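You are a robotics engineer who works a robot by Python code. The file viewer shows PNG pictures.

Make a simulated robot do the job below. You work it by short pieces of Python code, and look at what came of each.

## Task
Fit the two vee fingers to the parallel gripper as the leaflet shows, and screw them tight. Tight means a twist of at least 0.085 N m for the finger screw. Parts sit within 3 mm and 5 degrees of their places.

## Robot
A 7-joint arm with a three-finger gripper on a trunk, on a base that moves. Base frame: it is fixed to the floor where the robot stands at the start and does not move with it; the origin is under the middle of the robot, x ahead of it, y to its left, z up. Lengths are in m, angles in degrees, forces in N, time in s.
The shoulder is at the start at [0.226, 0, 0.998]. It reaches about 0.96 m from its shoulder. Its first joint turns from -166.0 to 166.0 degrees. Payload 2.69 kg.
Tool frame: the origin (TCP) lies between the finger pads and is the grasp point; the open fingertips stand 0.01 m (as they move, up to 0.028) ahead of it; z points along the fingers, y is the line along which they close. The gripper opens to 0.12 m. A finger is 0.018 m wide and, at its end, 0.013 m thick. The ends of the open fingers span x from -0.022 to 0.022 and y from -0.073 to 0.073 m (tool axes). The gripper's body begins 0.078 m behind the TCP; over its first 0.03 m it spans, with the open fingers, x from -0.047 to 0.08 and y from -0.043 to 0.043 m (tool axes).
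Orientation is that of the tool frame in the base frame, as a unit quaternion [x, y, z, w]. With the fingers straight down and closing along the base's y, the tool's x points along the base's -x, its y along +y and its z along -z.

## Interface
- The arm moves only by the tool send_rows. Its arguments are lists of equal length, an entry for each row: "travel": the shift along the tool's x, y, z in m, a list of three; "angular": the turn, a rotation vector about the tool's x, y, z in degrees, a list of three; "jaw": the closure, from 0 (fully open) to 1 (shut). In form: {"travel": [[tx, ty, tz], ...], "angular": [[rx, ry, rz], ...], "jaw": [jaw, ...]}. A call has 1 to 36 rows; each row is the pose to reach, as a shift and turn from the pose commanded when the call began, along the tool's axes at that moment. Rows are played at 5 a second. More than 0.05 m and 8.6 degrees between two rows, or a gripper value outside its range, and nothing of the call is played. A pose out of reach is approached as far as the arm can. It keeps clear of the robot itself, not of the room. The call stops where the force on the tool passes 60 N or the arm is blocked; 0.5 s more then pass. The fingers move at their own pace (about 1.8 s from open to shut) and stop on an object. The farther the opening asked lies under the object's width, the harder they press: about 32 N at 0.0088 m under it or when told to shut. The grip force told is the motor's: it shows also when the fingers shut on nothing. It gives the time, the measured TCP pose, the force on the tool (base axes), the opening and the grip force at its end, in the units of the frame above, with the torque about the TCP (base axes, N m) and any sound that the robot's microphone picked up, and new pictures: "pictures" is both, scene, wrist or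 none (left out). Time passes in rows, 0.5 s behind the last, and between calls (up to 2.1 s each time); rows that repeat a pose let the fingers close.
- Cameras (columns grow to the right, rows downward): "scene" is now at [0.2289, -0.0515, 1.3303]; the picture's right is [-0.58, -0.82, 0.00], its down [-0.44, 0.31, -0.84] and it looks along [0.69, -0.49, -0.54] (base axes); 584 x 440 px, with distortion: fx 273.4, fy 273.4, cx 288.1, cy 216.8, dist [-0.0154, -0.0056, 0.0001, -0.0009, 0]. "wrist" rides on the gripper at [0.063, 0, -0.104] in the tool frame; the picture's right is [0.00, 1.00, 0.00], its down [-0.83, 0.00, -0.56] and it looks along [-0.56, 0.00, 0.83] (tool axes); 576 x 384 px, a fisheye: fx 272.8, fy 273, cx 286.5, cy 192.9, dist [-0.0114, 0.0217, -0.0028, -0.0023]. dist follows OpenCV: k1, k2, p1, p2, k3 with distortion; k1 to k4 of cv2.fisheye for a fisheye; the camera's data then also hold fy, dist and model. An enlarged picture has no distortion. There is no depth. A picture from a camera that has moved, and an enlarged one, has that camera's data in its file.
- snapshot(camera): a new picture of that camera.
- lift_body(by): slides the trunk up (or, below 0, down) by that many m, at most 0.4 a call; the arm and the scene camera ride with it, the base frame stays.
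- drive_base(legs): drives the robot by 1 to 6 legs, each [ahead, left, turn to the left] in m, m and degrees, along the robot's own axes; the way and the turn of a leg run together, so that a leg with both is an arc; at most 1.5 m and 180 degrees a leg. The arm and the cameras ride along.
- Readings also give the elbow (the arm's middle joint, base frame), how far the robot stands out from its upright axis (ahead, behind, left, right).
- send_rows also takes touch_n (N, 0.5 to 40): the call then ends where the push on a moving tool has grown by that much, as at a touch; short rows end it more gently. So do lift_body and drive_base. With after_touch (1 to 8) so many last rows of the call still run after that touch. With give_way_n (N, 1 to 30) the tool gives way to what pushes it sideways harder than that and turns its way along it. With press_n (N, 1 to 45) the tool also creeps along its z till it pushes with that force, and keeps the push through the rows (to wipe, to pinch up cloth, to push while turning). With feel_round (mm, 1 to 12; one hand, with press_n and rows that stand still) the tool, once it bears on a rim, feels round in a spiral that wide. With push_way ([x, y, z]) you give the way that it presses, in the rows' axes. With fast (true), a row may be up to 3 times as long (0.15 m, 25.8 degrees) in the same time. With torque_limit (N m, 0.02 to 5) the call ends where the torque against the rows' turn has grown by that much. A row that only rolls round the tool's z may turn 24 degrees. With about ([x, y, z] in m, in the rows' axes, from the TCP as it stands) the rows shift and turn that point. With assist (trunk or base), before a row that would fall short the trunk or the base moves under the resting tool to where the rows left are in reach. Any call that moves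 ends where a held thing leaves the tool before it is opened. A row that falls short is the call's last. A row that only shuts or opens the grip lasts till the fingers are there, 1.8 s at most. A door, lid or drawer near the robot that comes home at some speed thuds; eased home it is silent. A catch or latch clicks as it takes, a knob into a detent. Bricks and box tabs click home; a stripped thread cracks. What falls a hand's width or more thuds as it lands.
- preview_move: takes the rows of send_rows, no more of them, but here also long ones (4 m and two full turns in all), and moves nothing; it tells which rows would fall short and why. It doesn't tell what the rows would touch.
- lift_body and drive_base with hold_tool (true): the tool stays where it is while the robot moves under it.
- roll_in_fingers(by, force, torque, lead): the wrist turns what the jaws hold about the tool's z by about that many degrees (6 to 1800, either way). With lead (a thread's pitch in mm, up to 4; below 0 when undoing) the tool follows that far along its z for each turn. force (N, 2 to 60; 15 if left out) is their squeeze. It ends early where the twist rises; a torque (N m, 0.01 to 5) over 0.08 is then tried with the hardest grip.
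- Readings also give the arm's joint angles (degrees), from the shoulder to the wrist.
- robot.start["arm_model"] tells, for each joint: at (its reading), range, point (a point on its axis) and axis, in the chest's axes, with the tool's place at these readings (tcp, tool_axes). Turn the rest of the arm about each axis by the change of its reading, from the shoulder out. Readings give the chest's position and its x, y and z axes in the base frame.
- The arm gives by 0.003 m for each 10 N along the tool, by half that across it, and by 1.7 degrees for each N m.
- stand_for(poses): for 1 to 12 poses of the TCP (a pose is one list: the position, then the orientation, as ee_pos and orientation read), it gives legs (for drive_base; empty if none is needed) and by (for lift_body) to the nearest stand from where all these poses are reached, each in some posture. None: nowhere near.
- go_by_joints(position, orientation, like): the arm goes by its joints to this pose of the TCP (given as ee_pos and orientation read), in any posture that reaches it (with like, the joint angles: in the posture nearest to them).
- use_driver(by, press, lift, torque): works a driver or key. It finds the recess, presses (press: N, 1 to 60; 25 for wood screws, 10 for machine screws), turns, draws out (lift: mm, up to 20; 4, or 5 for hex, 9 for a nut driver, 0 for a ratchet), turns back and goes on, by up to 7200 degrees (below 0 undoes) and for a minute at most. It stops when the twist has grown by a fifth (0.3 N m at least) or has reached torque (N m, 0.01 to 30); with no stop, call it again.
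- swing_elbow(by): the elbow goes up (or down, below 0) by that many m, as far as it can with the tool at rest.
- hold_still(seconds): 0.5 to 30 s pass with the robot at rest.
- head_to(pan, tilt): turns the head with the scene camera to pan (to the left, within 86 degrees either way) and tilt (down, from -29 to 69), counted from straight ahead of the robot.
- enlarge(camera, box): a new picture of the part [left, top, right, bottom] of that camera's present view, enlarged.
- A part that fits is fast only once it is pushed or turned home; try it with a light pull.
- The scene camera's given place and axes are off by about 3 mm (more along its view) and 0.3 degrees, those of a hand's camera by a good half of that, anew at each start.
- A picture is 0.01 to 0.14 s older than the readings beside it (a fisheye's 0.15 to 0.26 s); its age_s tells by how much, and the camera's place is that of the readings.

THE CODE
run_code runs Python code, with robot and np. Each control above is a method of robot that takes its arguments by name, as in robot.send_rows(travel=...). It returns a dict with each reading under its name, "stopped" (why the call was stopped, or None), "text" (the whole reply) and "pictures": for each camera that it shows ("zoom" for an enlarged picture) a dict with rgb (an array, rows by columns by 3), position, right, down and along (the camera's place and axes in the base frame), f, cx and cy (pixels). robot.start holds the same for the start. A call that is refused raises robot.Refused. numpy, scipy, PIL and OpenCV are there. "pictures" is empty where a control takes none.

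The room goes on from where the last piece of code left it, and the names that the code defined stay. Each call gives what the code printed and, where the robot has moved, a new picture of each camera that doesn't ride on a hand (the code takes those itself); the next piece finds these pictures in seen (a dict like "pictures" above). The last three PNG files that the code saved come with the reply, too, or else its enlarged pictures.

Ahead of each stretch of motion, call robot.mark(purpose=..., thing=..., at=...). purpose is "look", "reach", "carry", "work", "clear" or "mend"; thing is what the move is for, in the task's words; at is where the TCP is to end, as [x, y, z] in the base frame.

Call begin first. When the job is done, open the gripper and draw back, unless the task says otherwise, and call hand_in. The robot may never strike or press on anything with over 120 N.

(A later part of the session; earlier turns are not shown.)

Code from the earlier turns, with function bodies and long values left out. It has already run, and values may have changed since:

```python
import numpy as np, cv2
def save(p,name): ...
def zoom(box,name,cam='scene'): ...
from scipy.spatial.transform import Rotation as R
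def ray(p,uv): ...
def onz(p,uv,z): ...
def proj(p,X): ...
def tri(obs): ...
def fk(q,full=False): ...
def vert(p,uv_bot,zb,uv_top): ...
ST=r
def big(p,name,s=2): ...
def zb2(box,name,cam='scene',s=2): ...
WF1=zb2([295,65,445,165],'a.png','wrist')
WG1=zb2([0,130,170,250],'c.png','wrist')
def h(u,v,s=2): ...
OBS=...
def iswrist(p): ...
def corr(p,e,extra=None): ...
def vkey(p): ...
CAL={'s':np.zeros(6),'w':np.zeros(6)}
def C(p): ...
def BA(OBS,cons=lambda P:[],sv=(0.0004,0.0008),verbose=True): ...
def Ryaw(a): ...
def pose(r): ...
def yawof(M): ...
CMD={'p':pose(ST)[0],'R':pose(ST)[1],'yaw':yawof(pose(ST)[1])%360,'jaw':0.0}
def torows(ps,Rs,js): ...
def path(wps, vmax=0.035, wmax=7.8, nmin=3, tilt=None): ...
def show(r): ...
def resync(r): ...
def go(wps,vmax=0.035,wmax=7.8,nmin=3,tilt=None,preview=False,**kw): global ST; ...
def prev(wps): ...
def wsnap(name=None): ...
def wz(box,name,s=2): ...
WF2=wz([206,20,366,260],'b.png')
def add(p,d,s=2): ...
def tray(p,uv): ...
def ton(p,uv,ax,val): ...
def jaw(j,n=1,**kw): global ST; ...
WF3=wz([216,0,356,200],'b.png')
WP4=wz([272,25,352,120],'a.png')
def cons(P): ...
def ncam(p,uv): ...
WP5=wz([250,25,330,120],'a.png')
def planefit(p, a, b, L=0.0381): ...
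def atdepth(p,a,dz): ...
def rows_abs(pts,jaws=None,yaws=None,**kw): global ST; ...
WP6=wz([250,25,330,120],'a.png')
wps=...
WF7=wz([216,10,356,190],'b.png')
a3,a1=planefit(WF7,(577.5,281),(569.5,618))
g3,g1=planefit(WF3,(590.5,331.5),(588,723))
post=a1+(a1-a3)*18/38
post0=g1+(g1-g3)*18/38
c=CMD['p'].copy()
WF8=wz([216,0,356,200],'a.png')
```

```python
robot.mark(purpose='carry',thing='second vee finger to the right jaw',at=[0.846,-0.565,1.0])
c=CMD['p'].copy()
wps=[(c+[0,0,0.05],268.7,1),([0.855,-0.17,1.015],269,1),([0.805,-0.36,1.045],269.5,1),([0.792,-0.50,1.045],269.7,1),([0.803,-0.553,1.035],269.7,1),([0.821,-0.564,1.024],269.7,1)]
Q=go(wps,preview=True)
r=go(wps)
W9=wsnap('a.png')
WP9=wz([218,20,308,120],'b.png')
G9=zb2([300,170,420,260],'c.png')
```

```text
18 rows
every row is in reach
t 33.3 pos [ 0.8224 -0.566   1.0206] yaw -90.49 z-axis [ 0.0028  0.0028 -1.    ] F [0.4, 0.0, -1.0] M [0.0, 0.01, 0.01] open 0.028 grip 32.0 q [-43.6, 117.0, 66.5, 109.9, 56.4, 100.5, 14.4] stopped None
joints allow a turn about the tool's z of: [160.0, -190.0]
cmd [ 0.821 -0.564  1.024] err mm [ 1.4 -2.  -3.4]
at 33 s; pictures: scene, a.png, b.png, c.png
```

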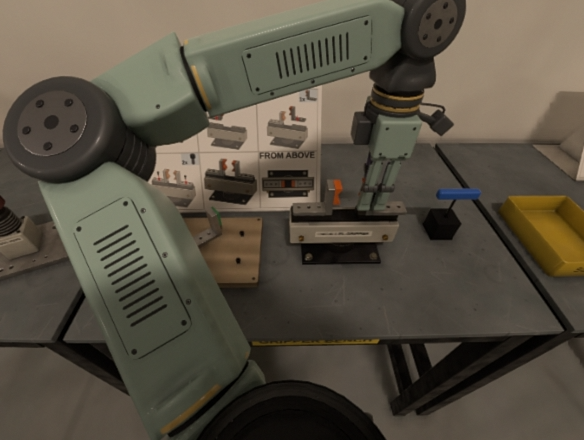

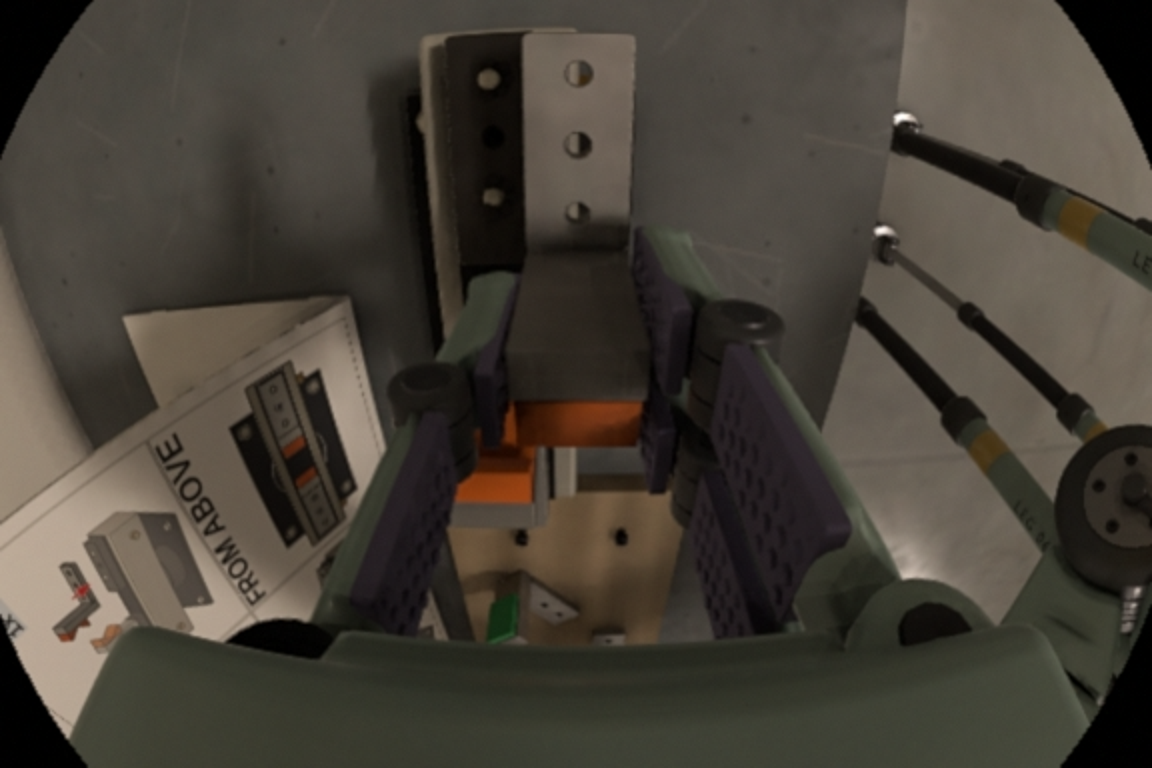

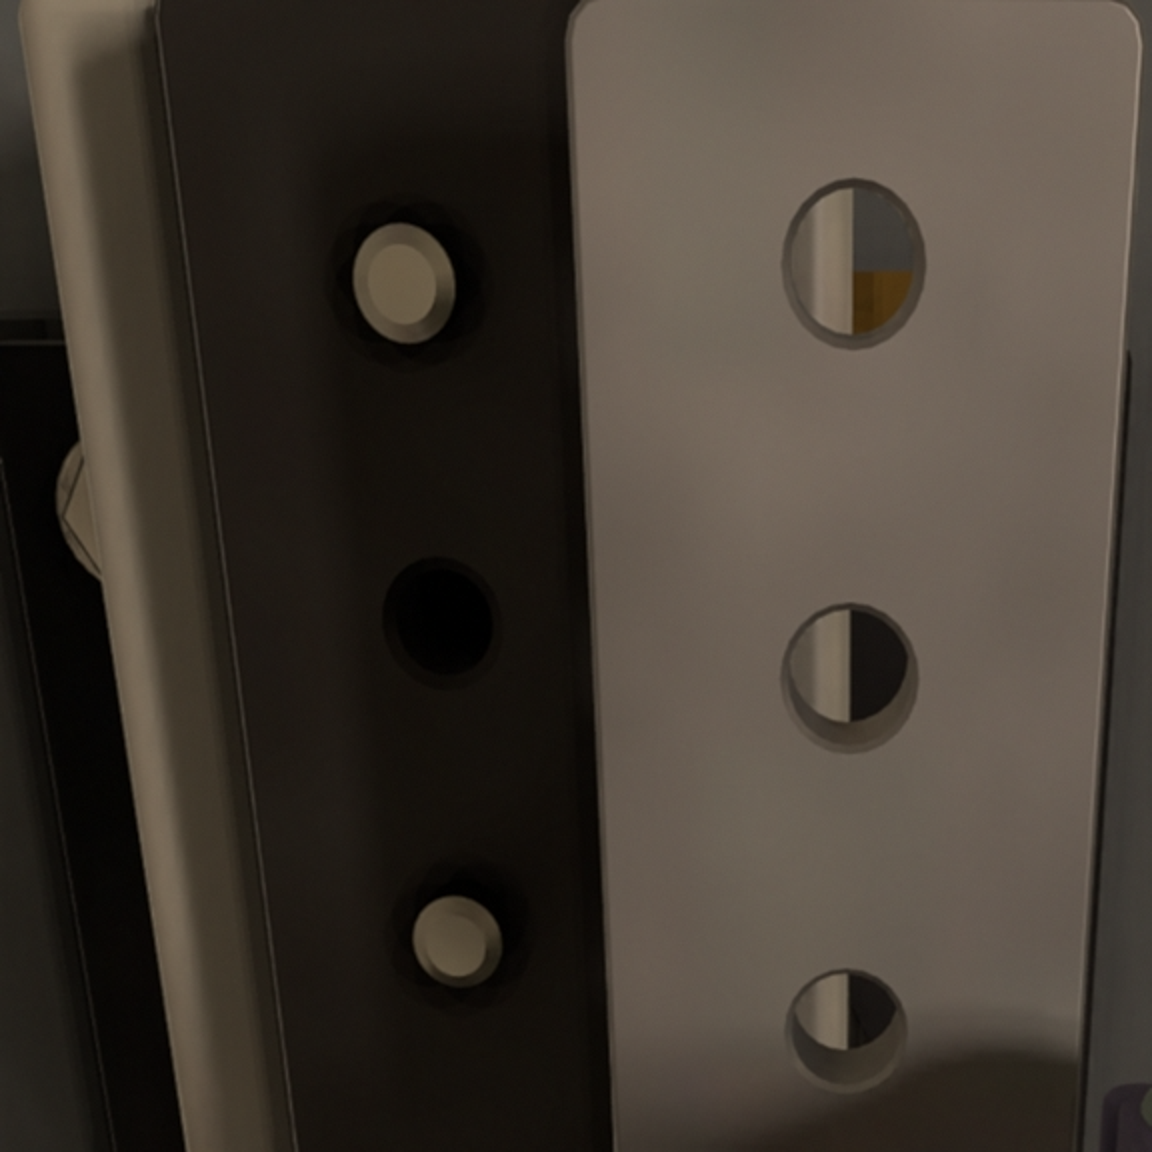

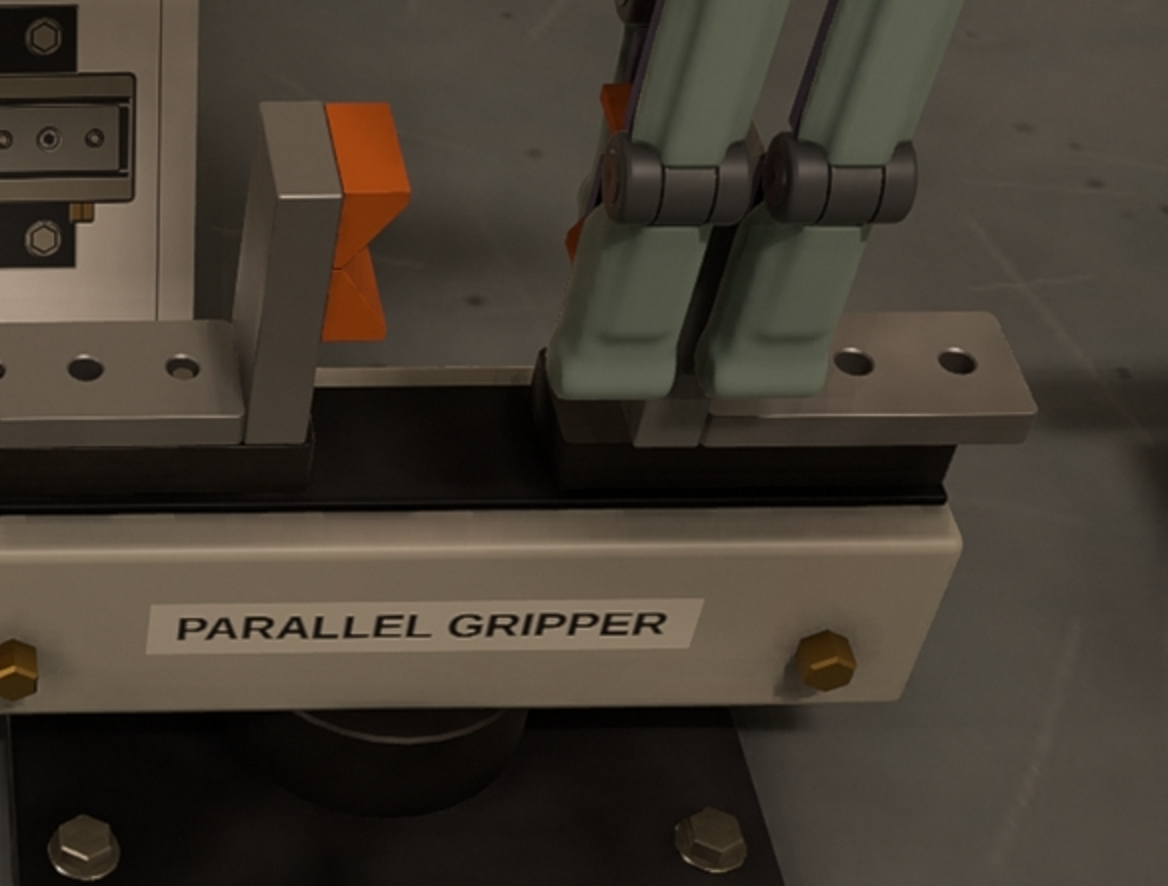

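```python
a3,a1=planefit(WP9,(854,263.5),(846.5,1031));b2,b1=planefit(WP9,(402,284.5),(455.5,947))
ang=lambda v:np.degrees(np.arctan2(v[1],v[0]))
print(a3,a1,b2,b1);print(b2-a3,b1-a1,ang(a3-a1),ang(b2-b1))
add(WP9,{'pinR2':(402,284.5),'pinR1':(455.5,947),'holeR':(441,623)})
add(WF7,{'v1_h3':(577.5,281),'v1_h2':(573,459.5),'v1_h1':(569.5,618)})
WS9=wz([235,245,335,295],'a.png')
```

```text
[-0.0007  0.0033 -0.143 ] [-0.0005  0.0414 -0.143 ] [ 0.0259  0.0049 -0.168 ] [ 0.0261  0.043  -0.168 ]
[ 0.0266  0.0016 -0.025 ] [ 0.0266  0.0016 -0.025 ] -90.3258595938854 -90.24051260091649
at 33 s; pictures: a.png
```

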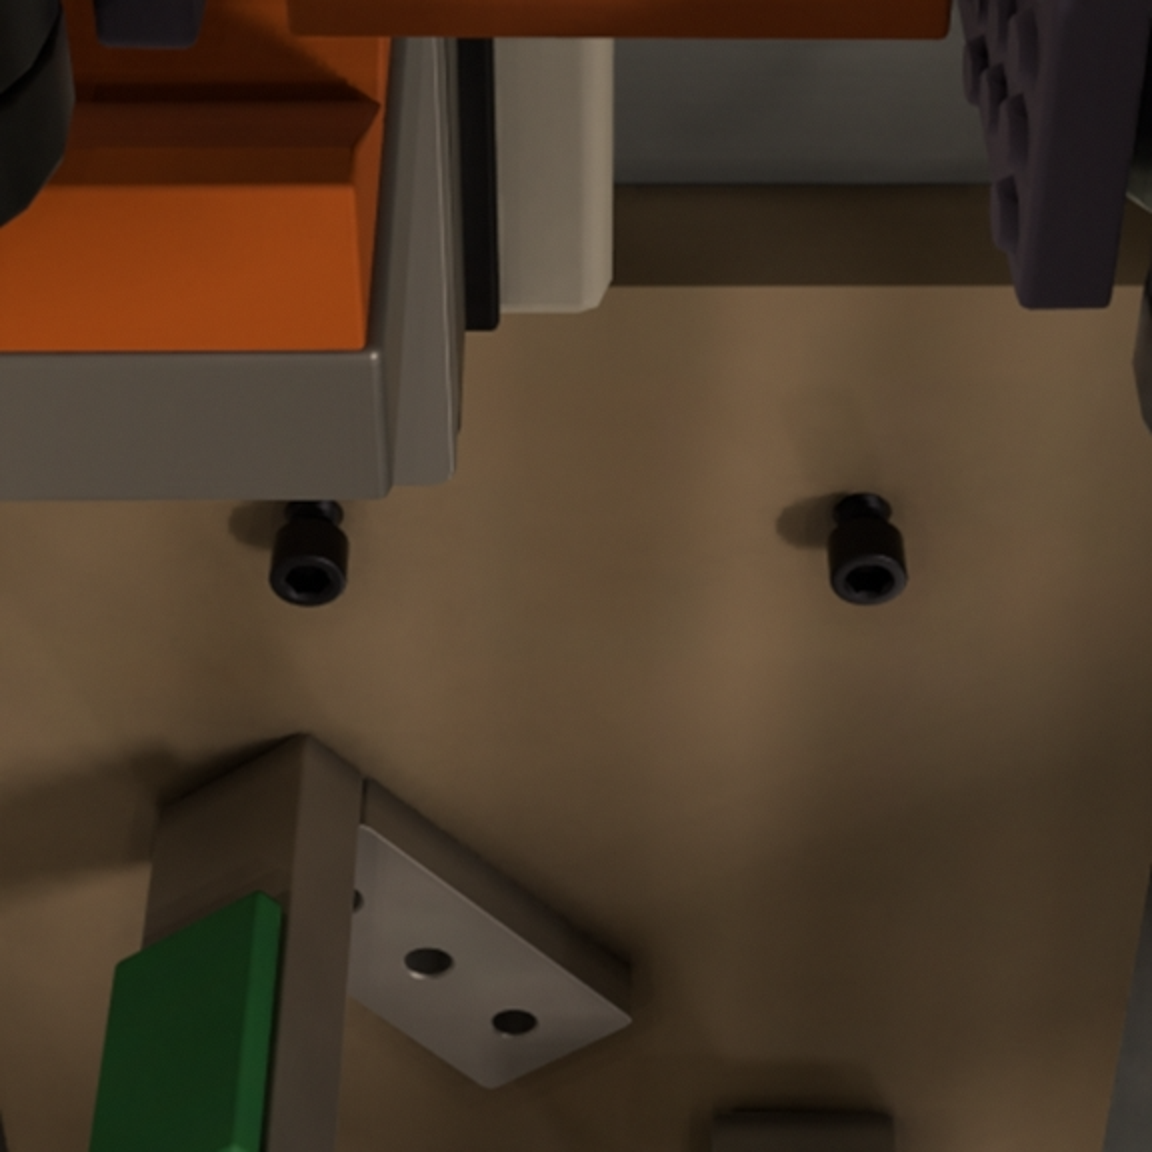

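```python
add(WS9,{'sA':(308,579),'sB':(868,579),'g2_h2':(428,963),'g2_h1':(514,1023)})
c=CMD['p'].copy()
r=go([(c+[0.021,0.0013,-0.006],269.75,1),(c+[0.0260,0.0016,-0.0137],269.78,1)],vmax=0.012)
WP10=wz([250,20,330,120],'a.png')
```

```text
t 34.7 pos [ 0.8494 -0.5622  1.0093] yaw -90.32 z-axis [ 0.0028  0.0028 -1.    ] F [0.7, 0.4, -1.4] M [0.03, -0.02, 0.02] open 0.028 grip 31.5 q [-42.3, 115.6, 69.6, 107.1, 59.4, 100.1, 17.4] stopped None
joints allow a turn about the tool's z of: [160.0, -190.0]
cmd [ 0.847  -0.5624  1.0103] err mm [ 2.4  0.2 -1. ]
at 35 s; pictures: scene, a.png
```

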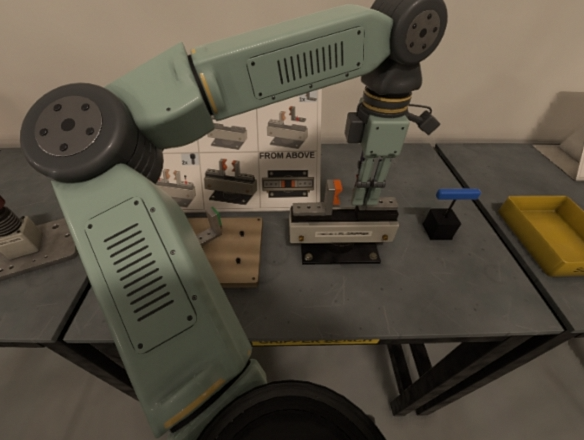

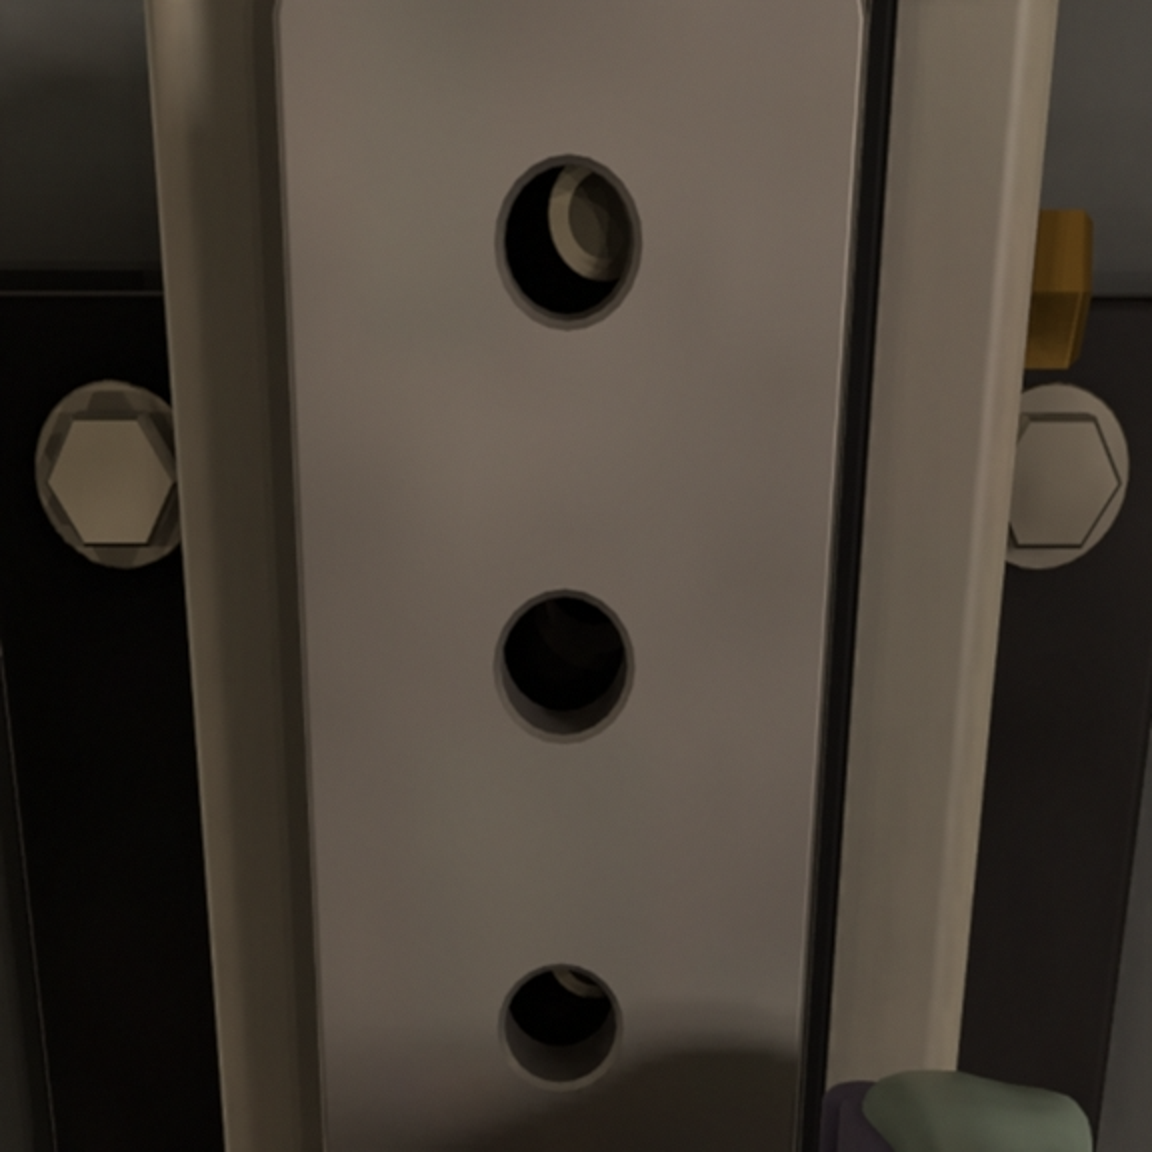

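```python
a3,a1=planefit(WP10,(568.5,241.5),(560.5,1027));b2,b1=planefit(WP10,(605,217),(595,953))
print(a3,a1,b2,b1);print(b2-a3,b1-a1,ang(a3-a1),ang(b2-b1))
```

```text
[-0.0007  0.0033 -0.1429] [-0.0005  0.0414 -0.1429] [-0.0027  0.0025 -0.1558] [-0.0027  0.0406 -0.1558]
[-0.002  -0.0008 -0.0129] [-0.0022 -0.0008 -0.0129] -90.26921485617252 -90.02690100216078
at 35 s; pictures: none, as the robot has not moved
```

```python
c=CMD['p'].copy()
zs=(0.003,0.0045,0.006,0.0075,0.009,0.010,0.011,0.012,0.013,0.014)
r=rows_abs([c+[-0.0014,-0.0005,-0.0015]]+[c+[-0.002,-0.0008,-z] for z in zs],touch_n=5)
WP11=wz([250,20,330,120],'a.png')
G11=zb2([330,175,410,235],'b.png')
```

```text
t 37.1 pos [ 0.8456 -0.5642  1.0003] yaw -90.32 z-axis [ 0.0043  0.0042 -1.    ] F [-0.2, -0.6, -0.8] M [0.03, 0.0, 0.04] open 0.028 grip 31.9 q [-42.6, 115.1, 70.0, 108.6, 59.9, 99.1, 16.6] stopped stopped in row 9: the force on the tool changed by as much as was asked; the commanded pose now lies on the row's line, as far along as the tool got
joints allow a turn about the tool's z of: [160.0, -190.0]
stopped in row 9: the force on the tool changed by as much as was asked; the commanded pose now lies on the row's line, as far along as the tool got
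cmd [ 0.845  -0.5632  0.9963] err mm [ 0.6 -1.   4. ]
at 37 s; pictures: scene, a.png, b.png
```

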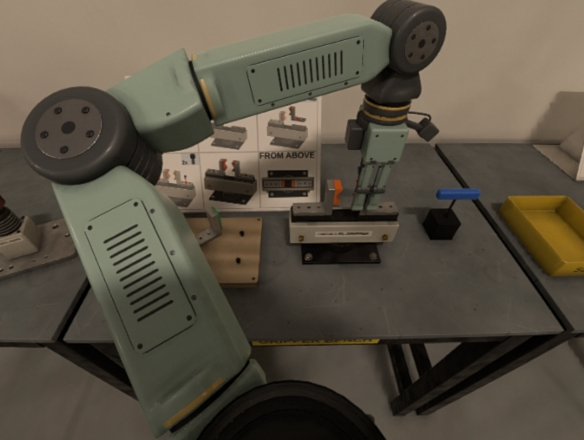

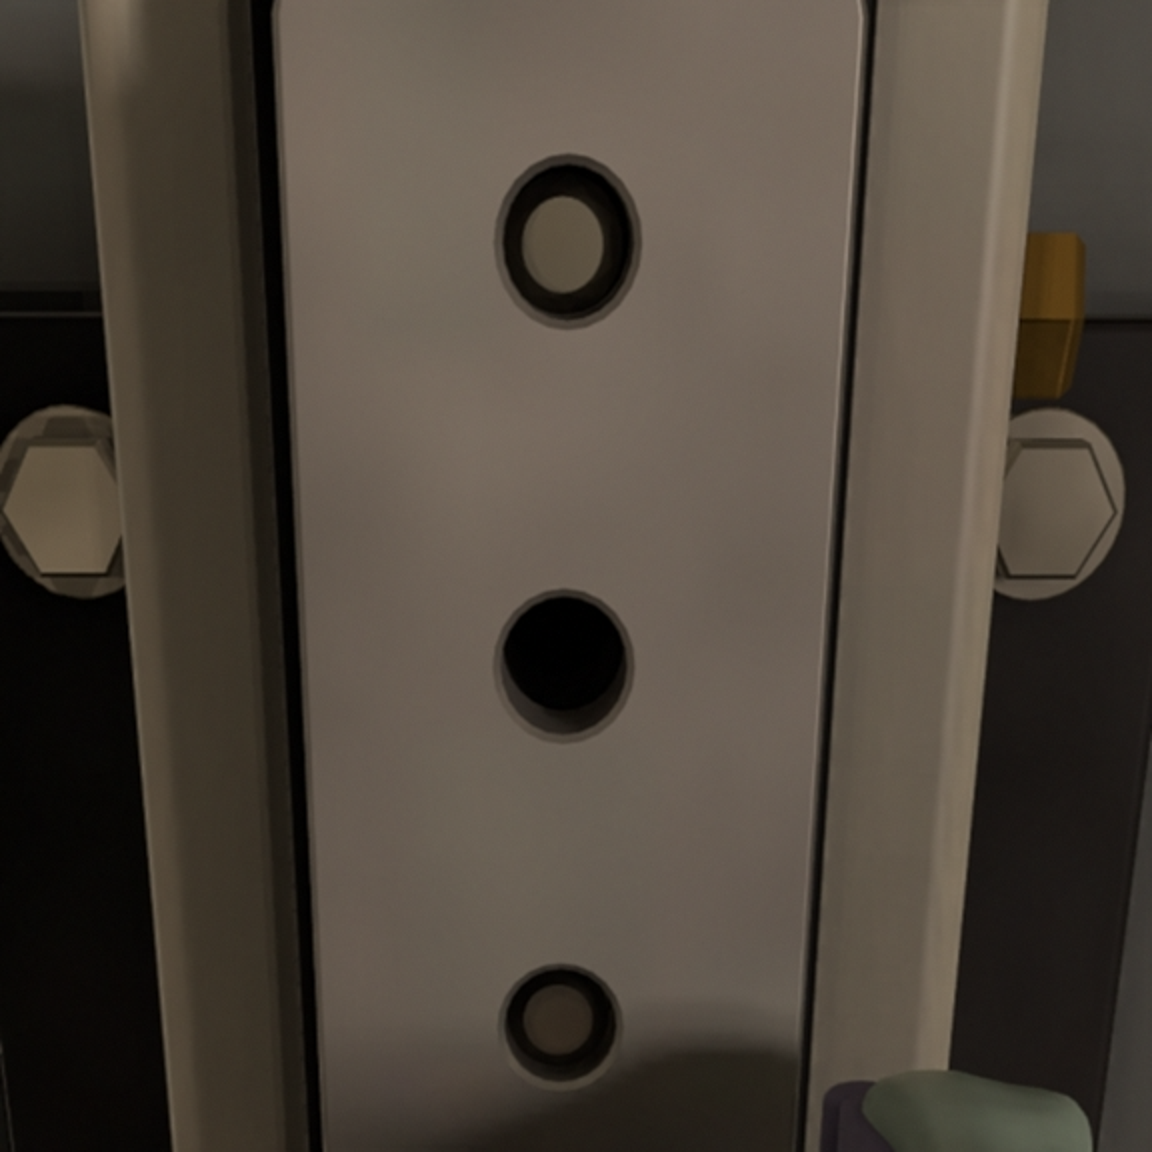

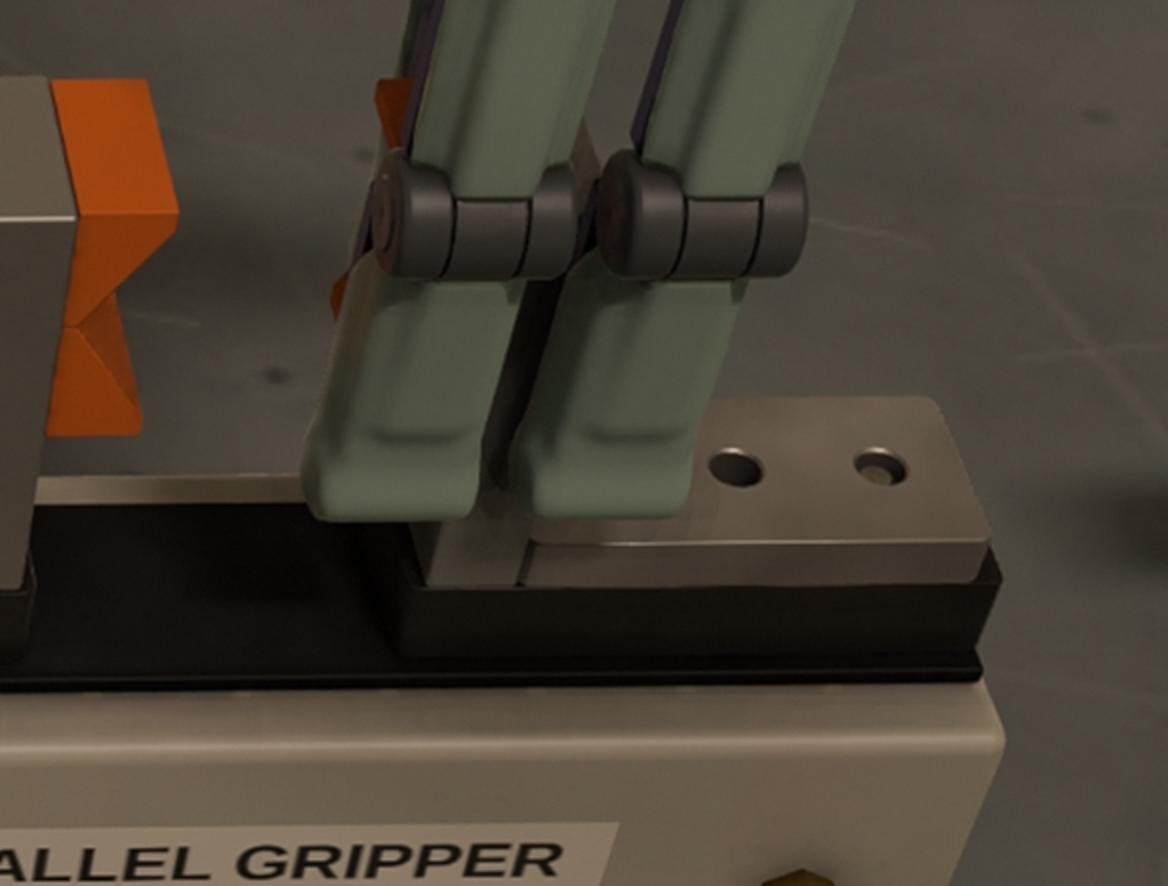

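```python
P=BA(OBS,cons,sv=(0.001,0.002),verbose=False)
for k in ('sA','sB','holeL','holeR','keyhole','v2_h2','g2_h3'): print(k,P[k])
CMD['p']=np.array([0.8463,-0.5638,0.9998])
CMD['R']=R.from_rotvec([0.002,-0.002,0]).as_matrix()@CMD['R'];print(CMD['R'][:,2])
robot.mark(purpose='clear',thing='second vee finger',at=[0.846,-0.564,1.05])
r=jaw(0.6)
robot.mark(purpose='reach',thing='first finger screw',at=[0.857,-0.329,0.893])
c=CMD['p'].copy()
wps=[(c+[0,0,0.042],269.8,.6),([0.846,-0.52,1.058],270,.65),([0.85,-0.43,1.04],270,.78),([0.856,-0.345,0.97],270,.8),([0.857,-0.329,0.915],270,.8)]
Q=go(wps,preview=True);print(Q)
```

```text
sA [ 0.8573 -0.3288  0.8788]
sB [ 0.7869 -0.3288  0.8787]
holeL [ 0.8462 -0.4664  0.9511]
holeR [ 0.8464 -0.6033  0.9508]
keyhole [ 0.8772 -0.7674  0.8998]
v2_h2 [ 0.7888 -0.2634  0.8762]
g2_h3 [ 0.8568 -0.2585  0.8763]
[ 0.002  0.002 -1.   ]
t 37.6 pos [ 0.8455 -0.5642  1.0002] yaw -90.32 z-axis [ 0.0043  0.0042 -1.    ] F [-0.2, -0.2, 0.0] M [-0.01, 0.0, 0.01] open 0.048 grip 0.1 q [-42.6, 115.1, 70.0, 108.6, 59.9, 99.1, 16.6] stopped None
mean force: [-0.14, -0.06, -0.04]
joints allow a turn about the tool's z of: [160.0, -190.0]
13 rows
every row is in reach
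[[  0.8463  -0.5638   1.0105 269.7809   0.6   ]
 [  0.8463  -0.5638   1.0319 269.7897   0.6   ]
 [  0.8461  -0.546    1.0534 269.9128   0.6197]
 [  0.846   -0.5144   1.0579 270.       0.6575]
 [  0.847   -0.4826   1.0541 270.       0.7101]
 [  0.8487  -0.4514   1.0467 270.       0.7603]
 [  0.8505  -0.421    1.0365 270.       0.7832]
 [  0.8524  -0.3932   1.0208 270.       0.7916]
 [  0.8543  -0.3684   1.0005 270.       0.7971]
 [  0.8558  -0.3482   0.9758 270.       0.7999]
 [  0.8566  -0.3355   0.9464 270.       0.8   ]
 [  0.8569  -0.3305   0.9256 270.       0.8   ]
 [  0.857   -0.329    0.915  270.       0.8   ]]
at 38 s; pictures: scene
```

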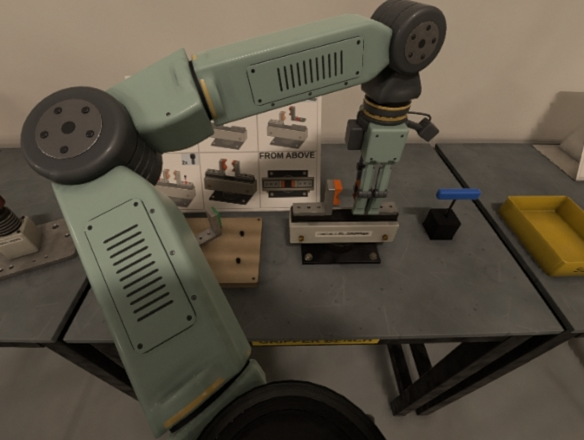

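```python
r=go(wps)
W12=wsnap('a.png')
WS12=wz([236,100,336,200],'b.png')
F12=zb2([205,180,285,260],'c.png')
```

```text
t 40.7 pos [ 0.8588 -0.3306  0.9168] yaw -90.16 z-axis [ 0.0014 -0.0014 -1.    ] F [0.2, 0.3, 0.5] M [-0.03, -0.06, -0.01] open 0.0235 grip 0.0 q [-74.4, 103.7, 74.0, 116.0, 70.5, 97.6, 44.5] stopped None
joints allow a turn about the tool's z of: [130.0, -80.0]
cmd [ 0.857 -0.329  0.915] err mm [ 1.8 -1.6  1.8]
at 41 s; pictures: scene, a.png, b.png, c.png
```

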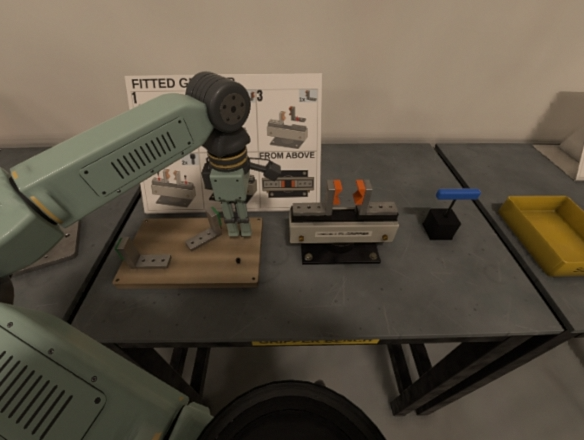

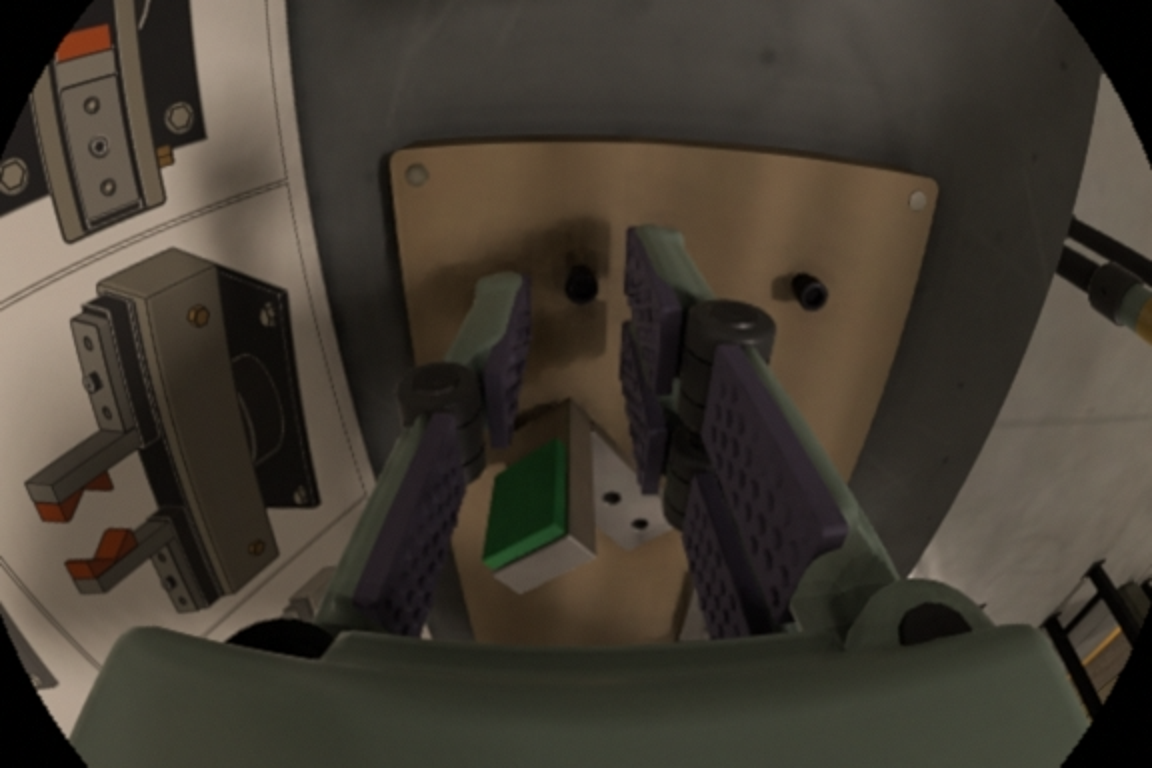

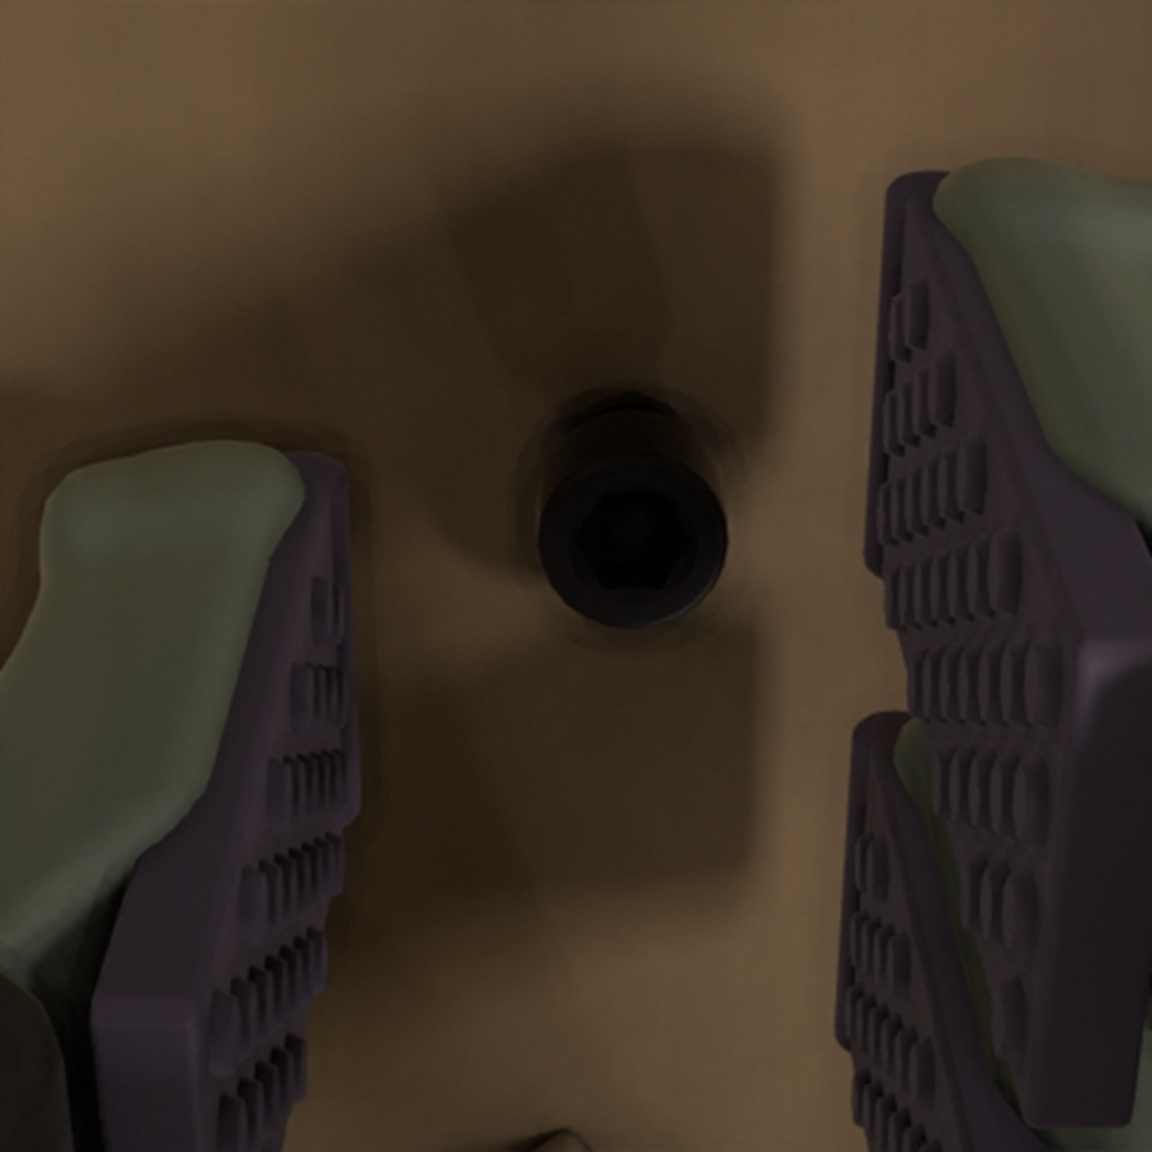

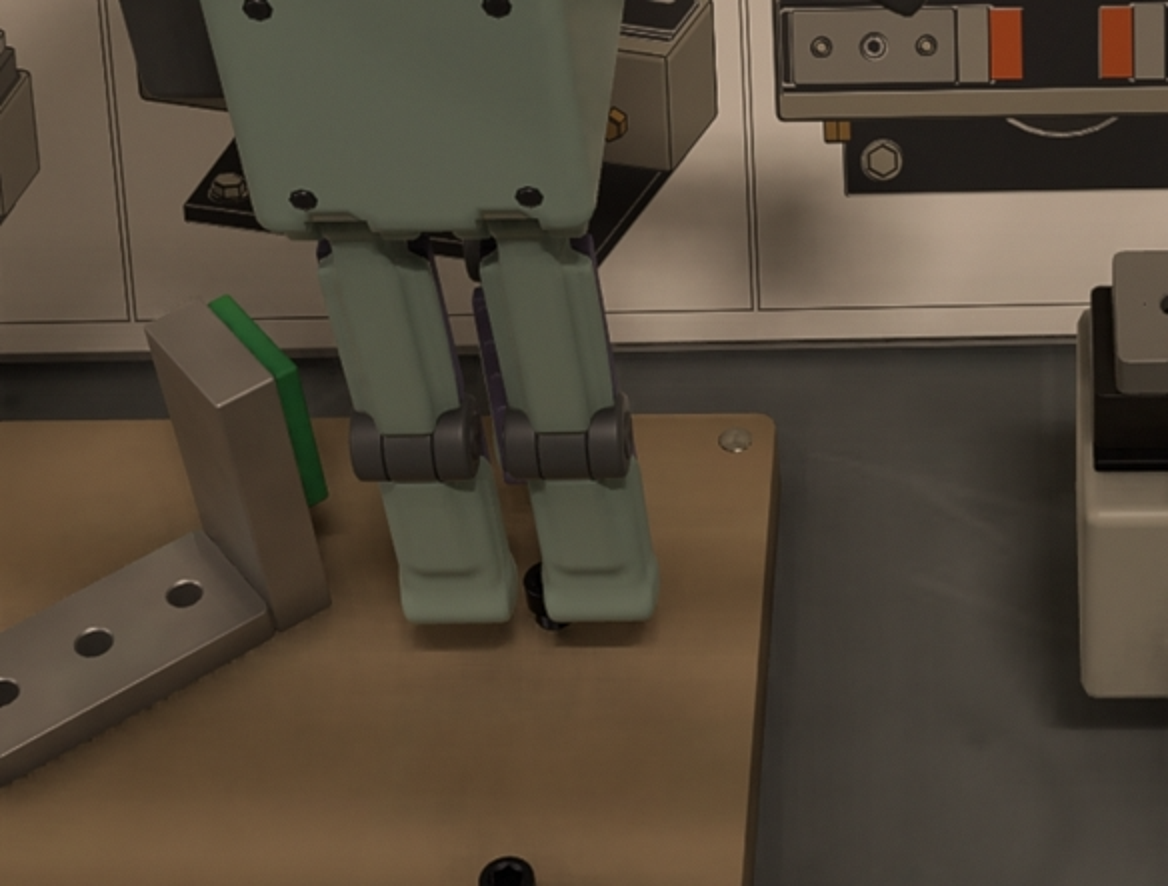

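```python
WB12=wz([370,110,440,180],'a.png')
# mean camera axes in the tool frame, over all hand pictures so far
Ws=[WF2,WF3,WP4,WP5,WP6,WF7,WF8,WP9,WP10,WP11,WS12]
Rs=[];ts=[]
for p in Ws:
    t,M=pose(p['_st']);q=C(p);Rs.append(M.T@np.stack([q['right'],q['down'],q['along']],1));ts.append(M.T@(q['position']-t))
RC=R.from_matrix(Rs).mean().as_matrix();TC=np.mean(ts,0);print(RC,TC,np.std(ts,0),CAL['w']*1e3)
def tdir(p,uv,s=2):
    n=ncam(p,h(*uv,s=s));d=RC@np.r_[n,1];return d/d[2]
pts=[((905,173),.022),((868,572),.004),((875,713),-.004),((838,1046),-.022),((330,452),.009),((358,820),-.009)]
D=np.array([tdir(WS12,uv) for uv,_ in pts]);xs=np.array([x for _,x in pts])
A=np.c_[np.ones(6),D[:,0]];s,*_=np.linalg.lstsq(A,xs,rcond=None);print('cam x, depth of tips',s,(A@s-xs)*1e3);print(D*s[1])
print('screw dir',tdir(WS12,(633,540)))
```

```text
[[ 0.0081 -0.8305 -0.557 ]
 [ 1.      0.0066  0.0046]
 [-0.0002 -0.557   0.8305]] [ 0.061  -0.0013 -0.1031] [0.0012 0.0006 0.0009] [-1.089   0.726   1.9391 -1.1348  2.9902 -3.1233]
cam x, depth of tips [0.0601 0.125 ] [-0.1611 -0.3014  0.5747 -0.0564  0.2604 -0.3162]
[[-0.0382  0.0139  0.125 ]
 [-0.0564  0.0134  0.125 ]
 [-0.0635  0.0142  0.125 ]
 [-0.0821  0.0135  0.125 ]
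 [-0.0508 -0.0108  0.125 ]
 [-0.0694 -0.0101  0.125 ]]
screw dir [-0.4392  0.0219  1.    ]
at 41 s; pictures: a.png
```

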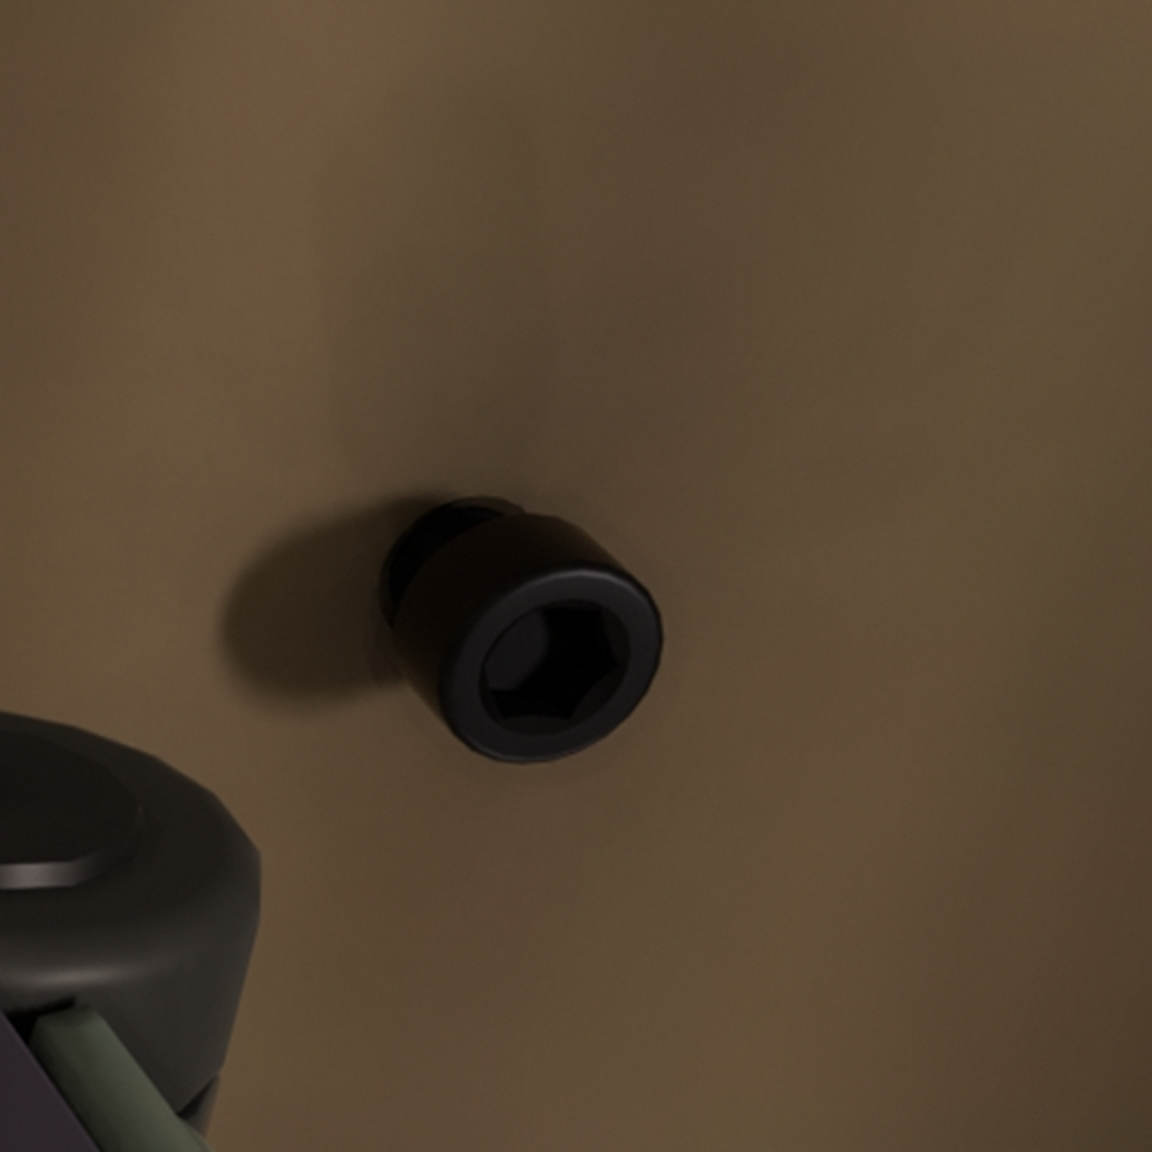

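```python
TC=np.array([0.0603,-0.0015,-0.103])
dA=tdir(WS12,(633,540));dB=tdir(WB12,(553,667));dep=0.0704/np.linalg.norm(dA-dB);print(dep,'screw A in tool',TC+dA*dep,TC+dB*dep)
print('head dia',np.linalg.norm(tdir(WS12,(538,540))-tdir(WS12,(728,540)))*dep)
# screw B: foot hole in the board and head's lower rim
top=TC+dB*dep
for n,uv in (('hole centre',(461,572)),('head bottom centre',(497,608))):
    d=tdir(WB12,uv);k=((top-TC)[:2]@d[:2])/(d[:2]@d[:2]);print(n,k-dep,TC+d*k)
print('by height',C(WS12)['position'][2]-P['sA'][2])
```

```text
0.141255735382157 screw A in tool [-0.0017  0.0016  0.0383] [-0.0018  0.072   0.0383]
head dia 0.009686628144627403
hole centre 0.010967320067389097 [-0.0018  0.072   0.0492]
head bottom centre 0.006598700404082558 [-0.0018  0.072   0.0449]
by height 0.1410025046729979
at 41 s; pictures: none, as the robot has not moved
```

```python
for n,p,uv in (('0.120',WF1,(868,728)),('0.059',WF2,(866,526)),('0.050',WF7,(890,738)),('0.028',WF3,(742,735)),('0.0235',WS12,(905,173))):
    d=tdir(p,uv);k=(0.022-TC[0])/d[0];print(n,TC+d*k)
for n,p,uv in (('0.120',WG1,(1112,461)),('0.059',WF2,(330,632)),('0.050',WF7,(312,874)),('0.028',WF3,(450,855)),('0.0235',WS12,(330,452))):
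    d=tdir(p,uv);k=(0.009-TC[0])/d[0];print(n,TC+d*k)
```

```text
0.120 [0.022  0.0601 0.0049]
0.059 [0.022  0.0304 0.0203]
0.050 [0.022  0.026  0.0218]
0.028 [0.022  0.0149 0.0221]
0.0235 [0.022  0.0124 0.0222]
0.120 [ 0.009  -0.0601  0.0046]
0.059 [ 0.009  -0.03    0.0207]
0.050 [ 0.009  -0.0257  0.0218]
0.028 [ 0.009  -0.0146  0.0228]
0.0235 [ 0.009  -0.0124  0.0232]
at 41 s; pictures: none, as the robot has not moved
```

```python
o,d=ray(C(F12),h(600,622))
for xx in (0.834,0.837,0.840): print(o+d*(xx-o[0])/d[0])
t,M=pose(ST)
step=CMD['R']@np.array([-0.0017,0.0010,0.0383-0.0157]);print(step)
c=CMD['p'].copy()
r=rows_abs([c+step*np.array([a,a,b]) for a,b in ((.4,.18),(.8,.4),(1,.62),(1,.8),(1,.93),(1,1))],jaws=[.8,.81,.82,.83,.84,.84],touch_n=4)
WS13=wz([236,100,336,200],'a.png')
```

```text
[ 0.834  -0.3425  0.8918]
[ 0.837  -0.3418  0.8884]
[ 0.84   -0.3412  0.885 ]
[-0.001   0.0017 -0.0226]
t 42.5 pos [ 0.8569 -0.3251  0.8958] yaw -90.16 z-axis [ 0.0014 -0.0014 -1.    ] F [0.4, 0.2, 0.6] M [0.01, 0.0, 0.0] open 0.0195 grip 0.1 q [-75.3, 102.1, 76.1, 117.6, 72.7, 96.2, 44.6] stopped stopped in row 6: the force on the tool changed by as much as was asked; the commanded pose now lies on the row's line, as far along as the tool got
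joints allow a turn about the tool's z of: [130.0, -100.0]
stopped in row 6: the force on the tool changed by as much as was asked; the commanded pose now lies on the row's line, as far along as the tool got
cmd [ 0.856  -0.3273  0.8924] err mm [0.9 2.2 3.4]
at 43 s; pictures: scene, a.png
```

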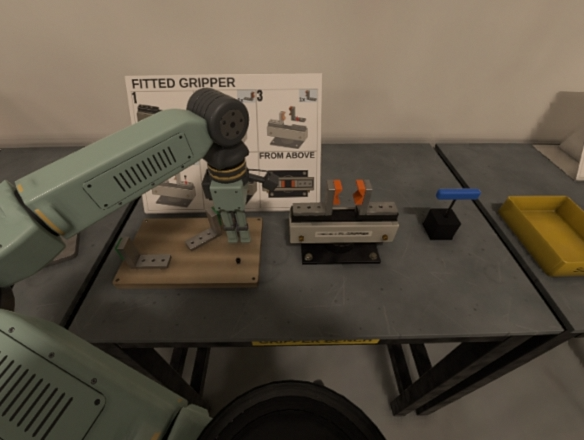

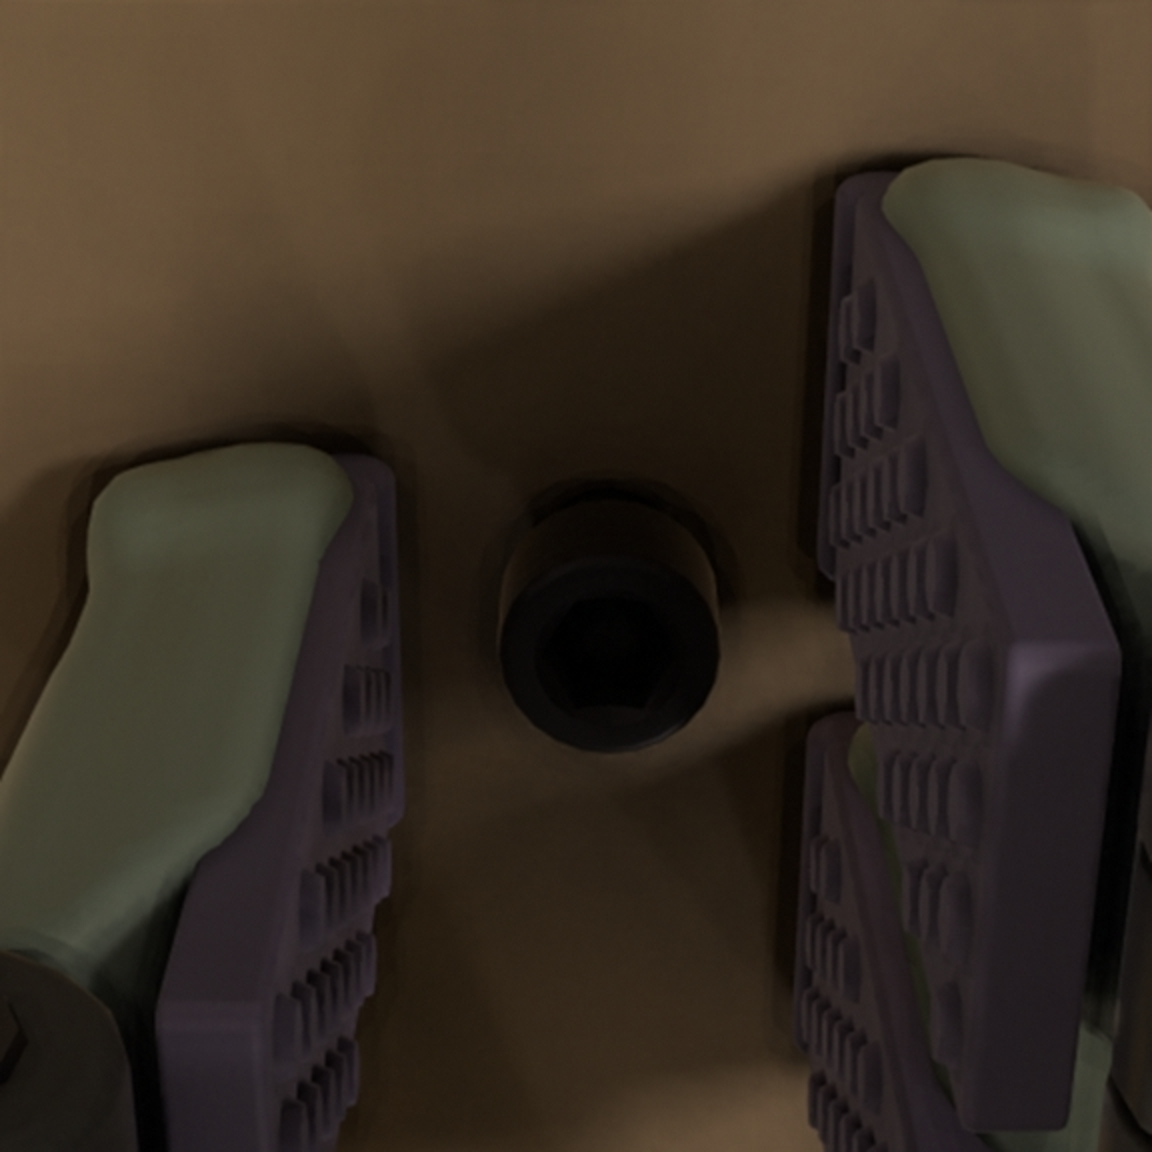

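```python
d=tdir(WS13,(609,655));w=np.linalg.norm(tdir(WS13,(498,655))-tdir(WS13,(720,655)));dep2=0.009687/w;print(dep2,TC+d*dep2,TC+d*0.1197)
F13=zb2([215,205,265,255],'a.png')
```

```text
0.11810428557588643 [0.003  0.0001 0.0151] [0.0022 0.0002 0.0167]
at 43 s; pictures: a.png
```

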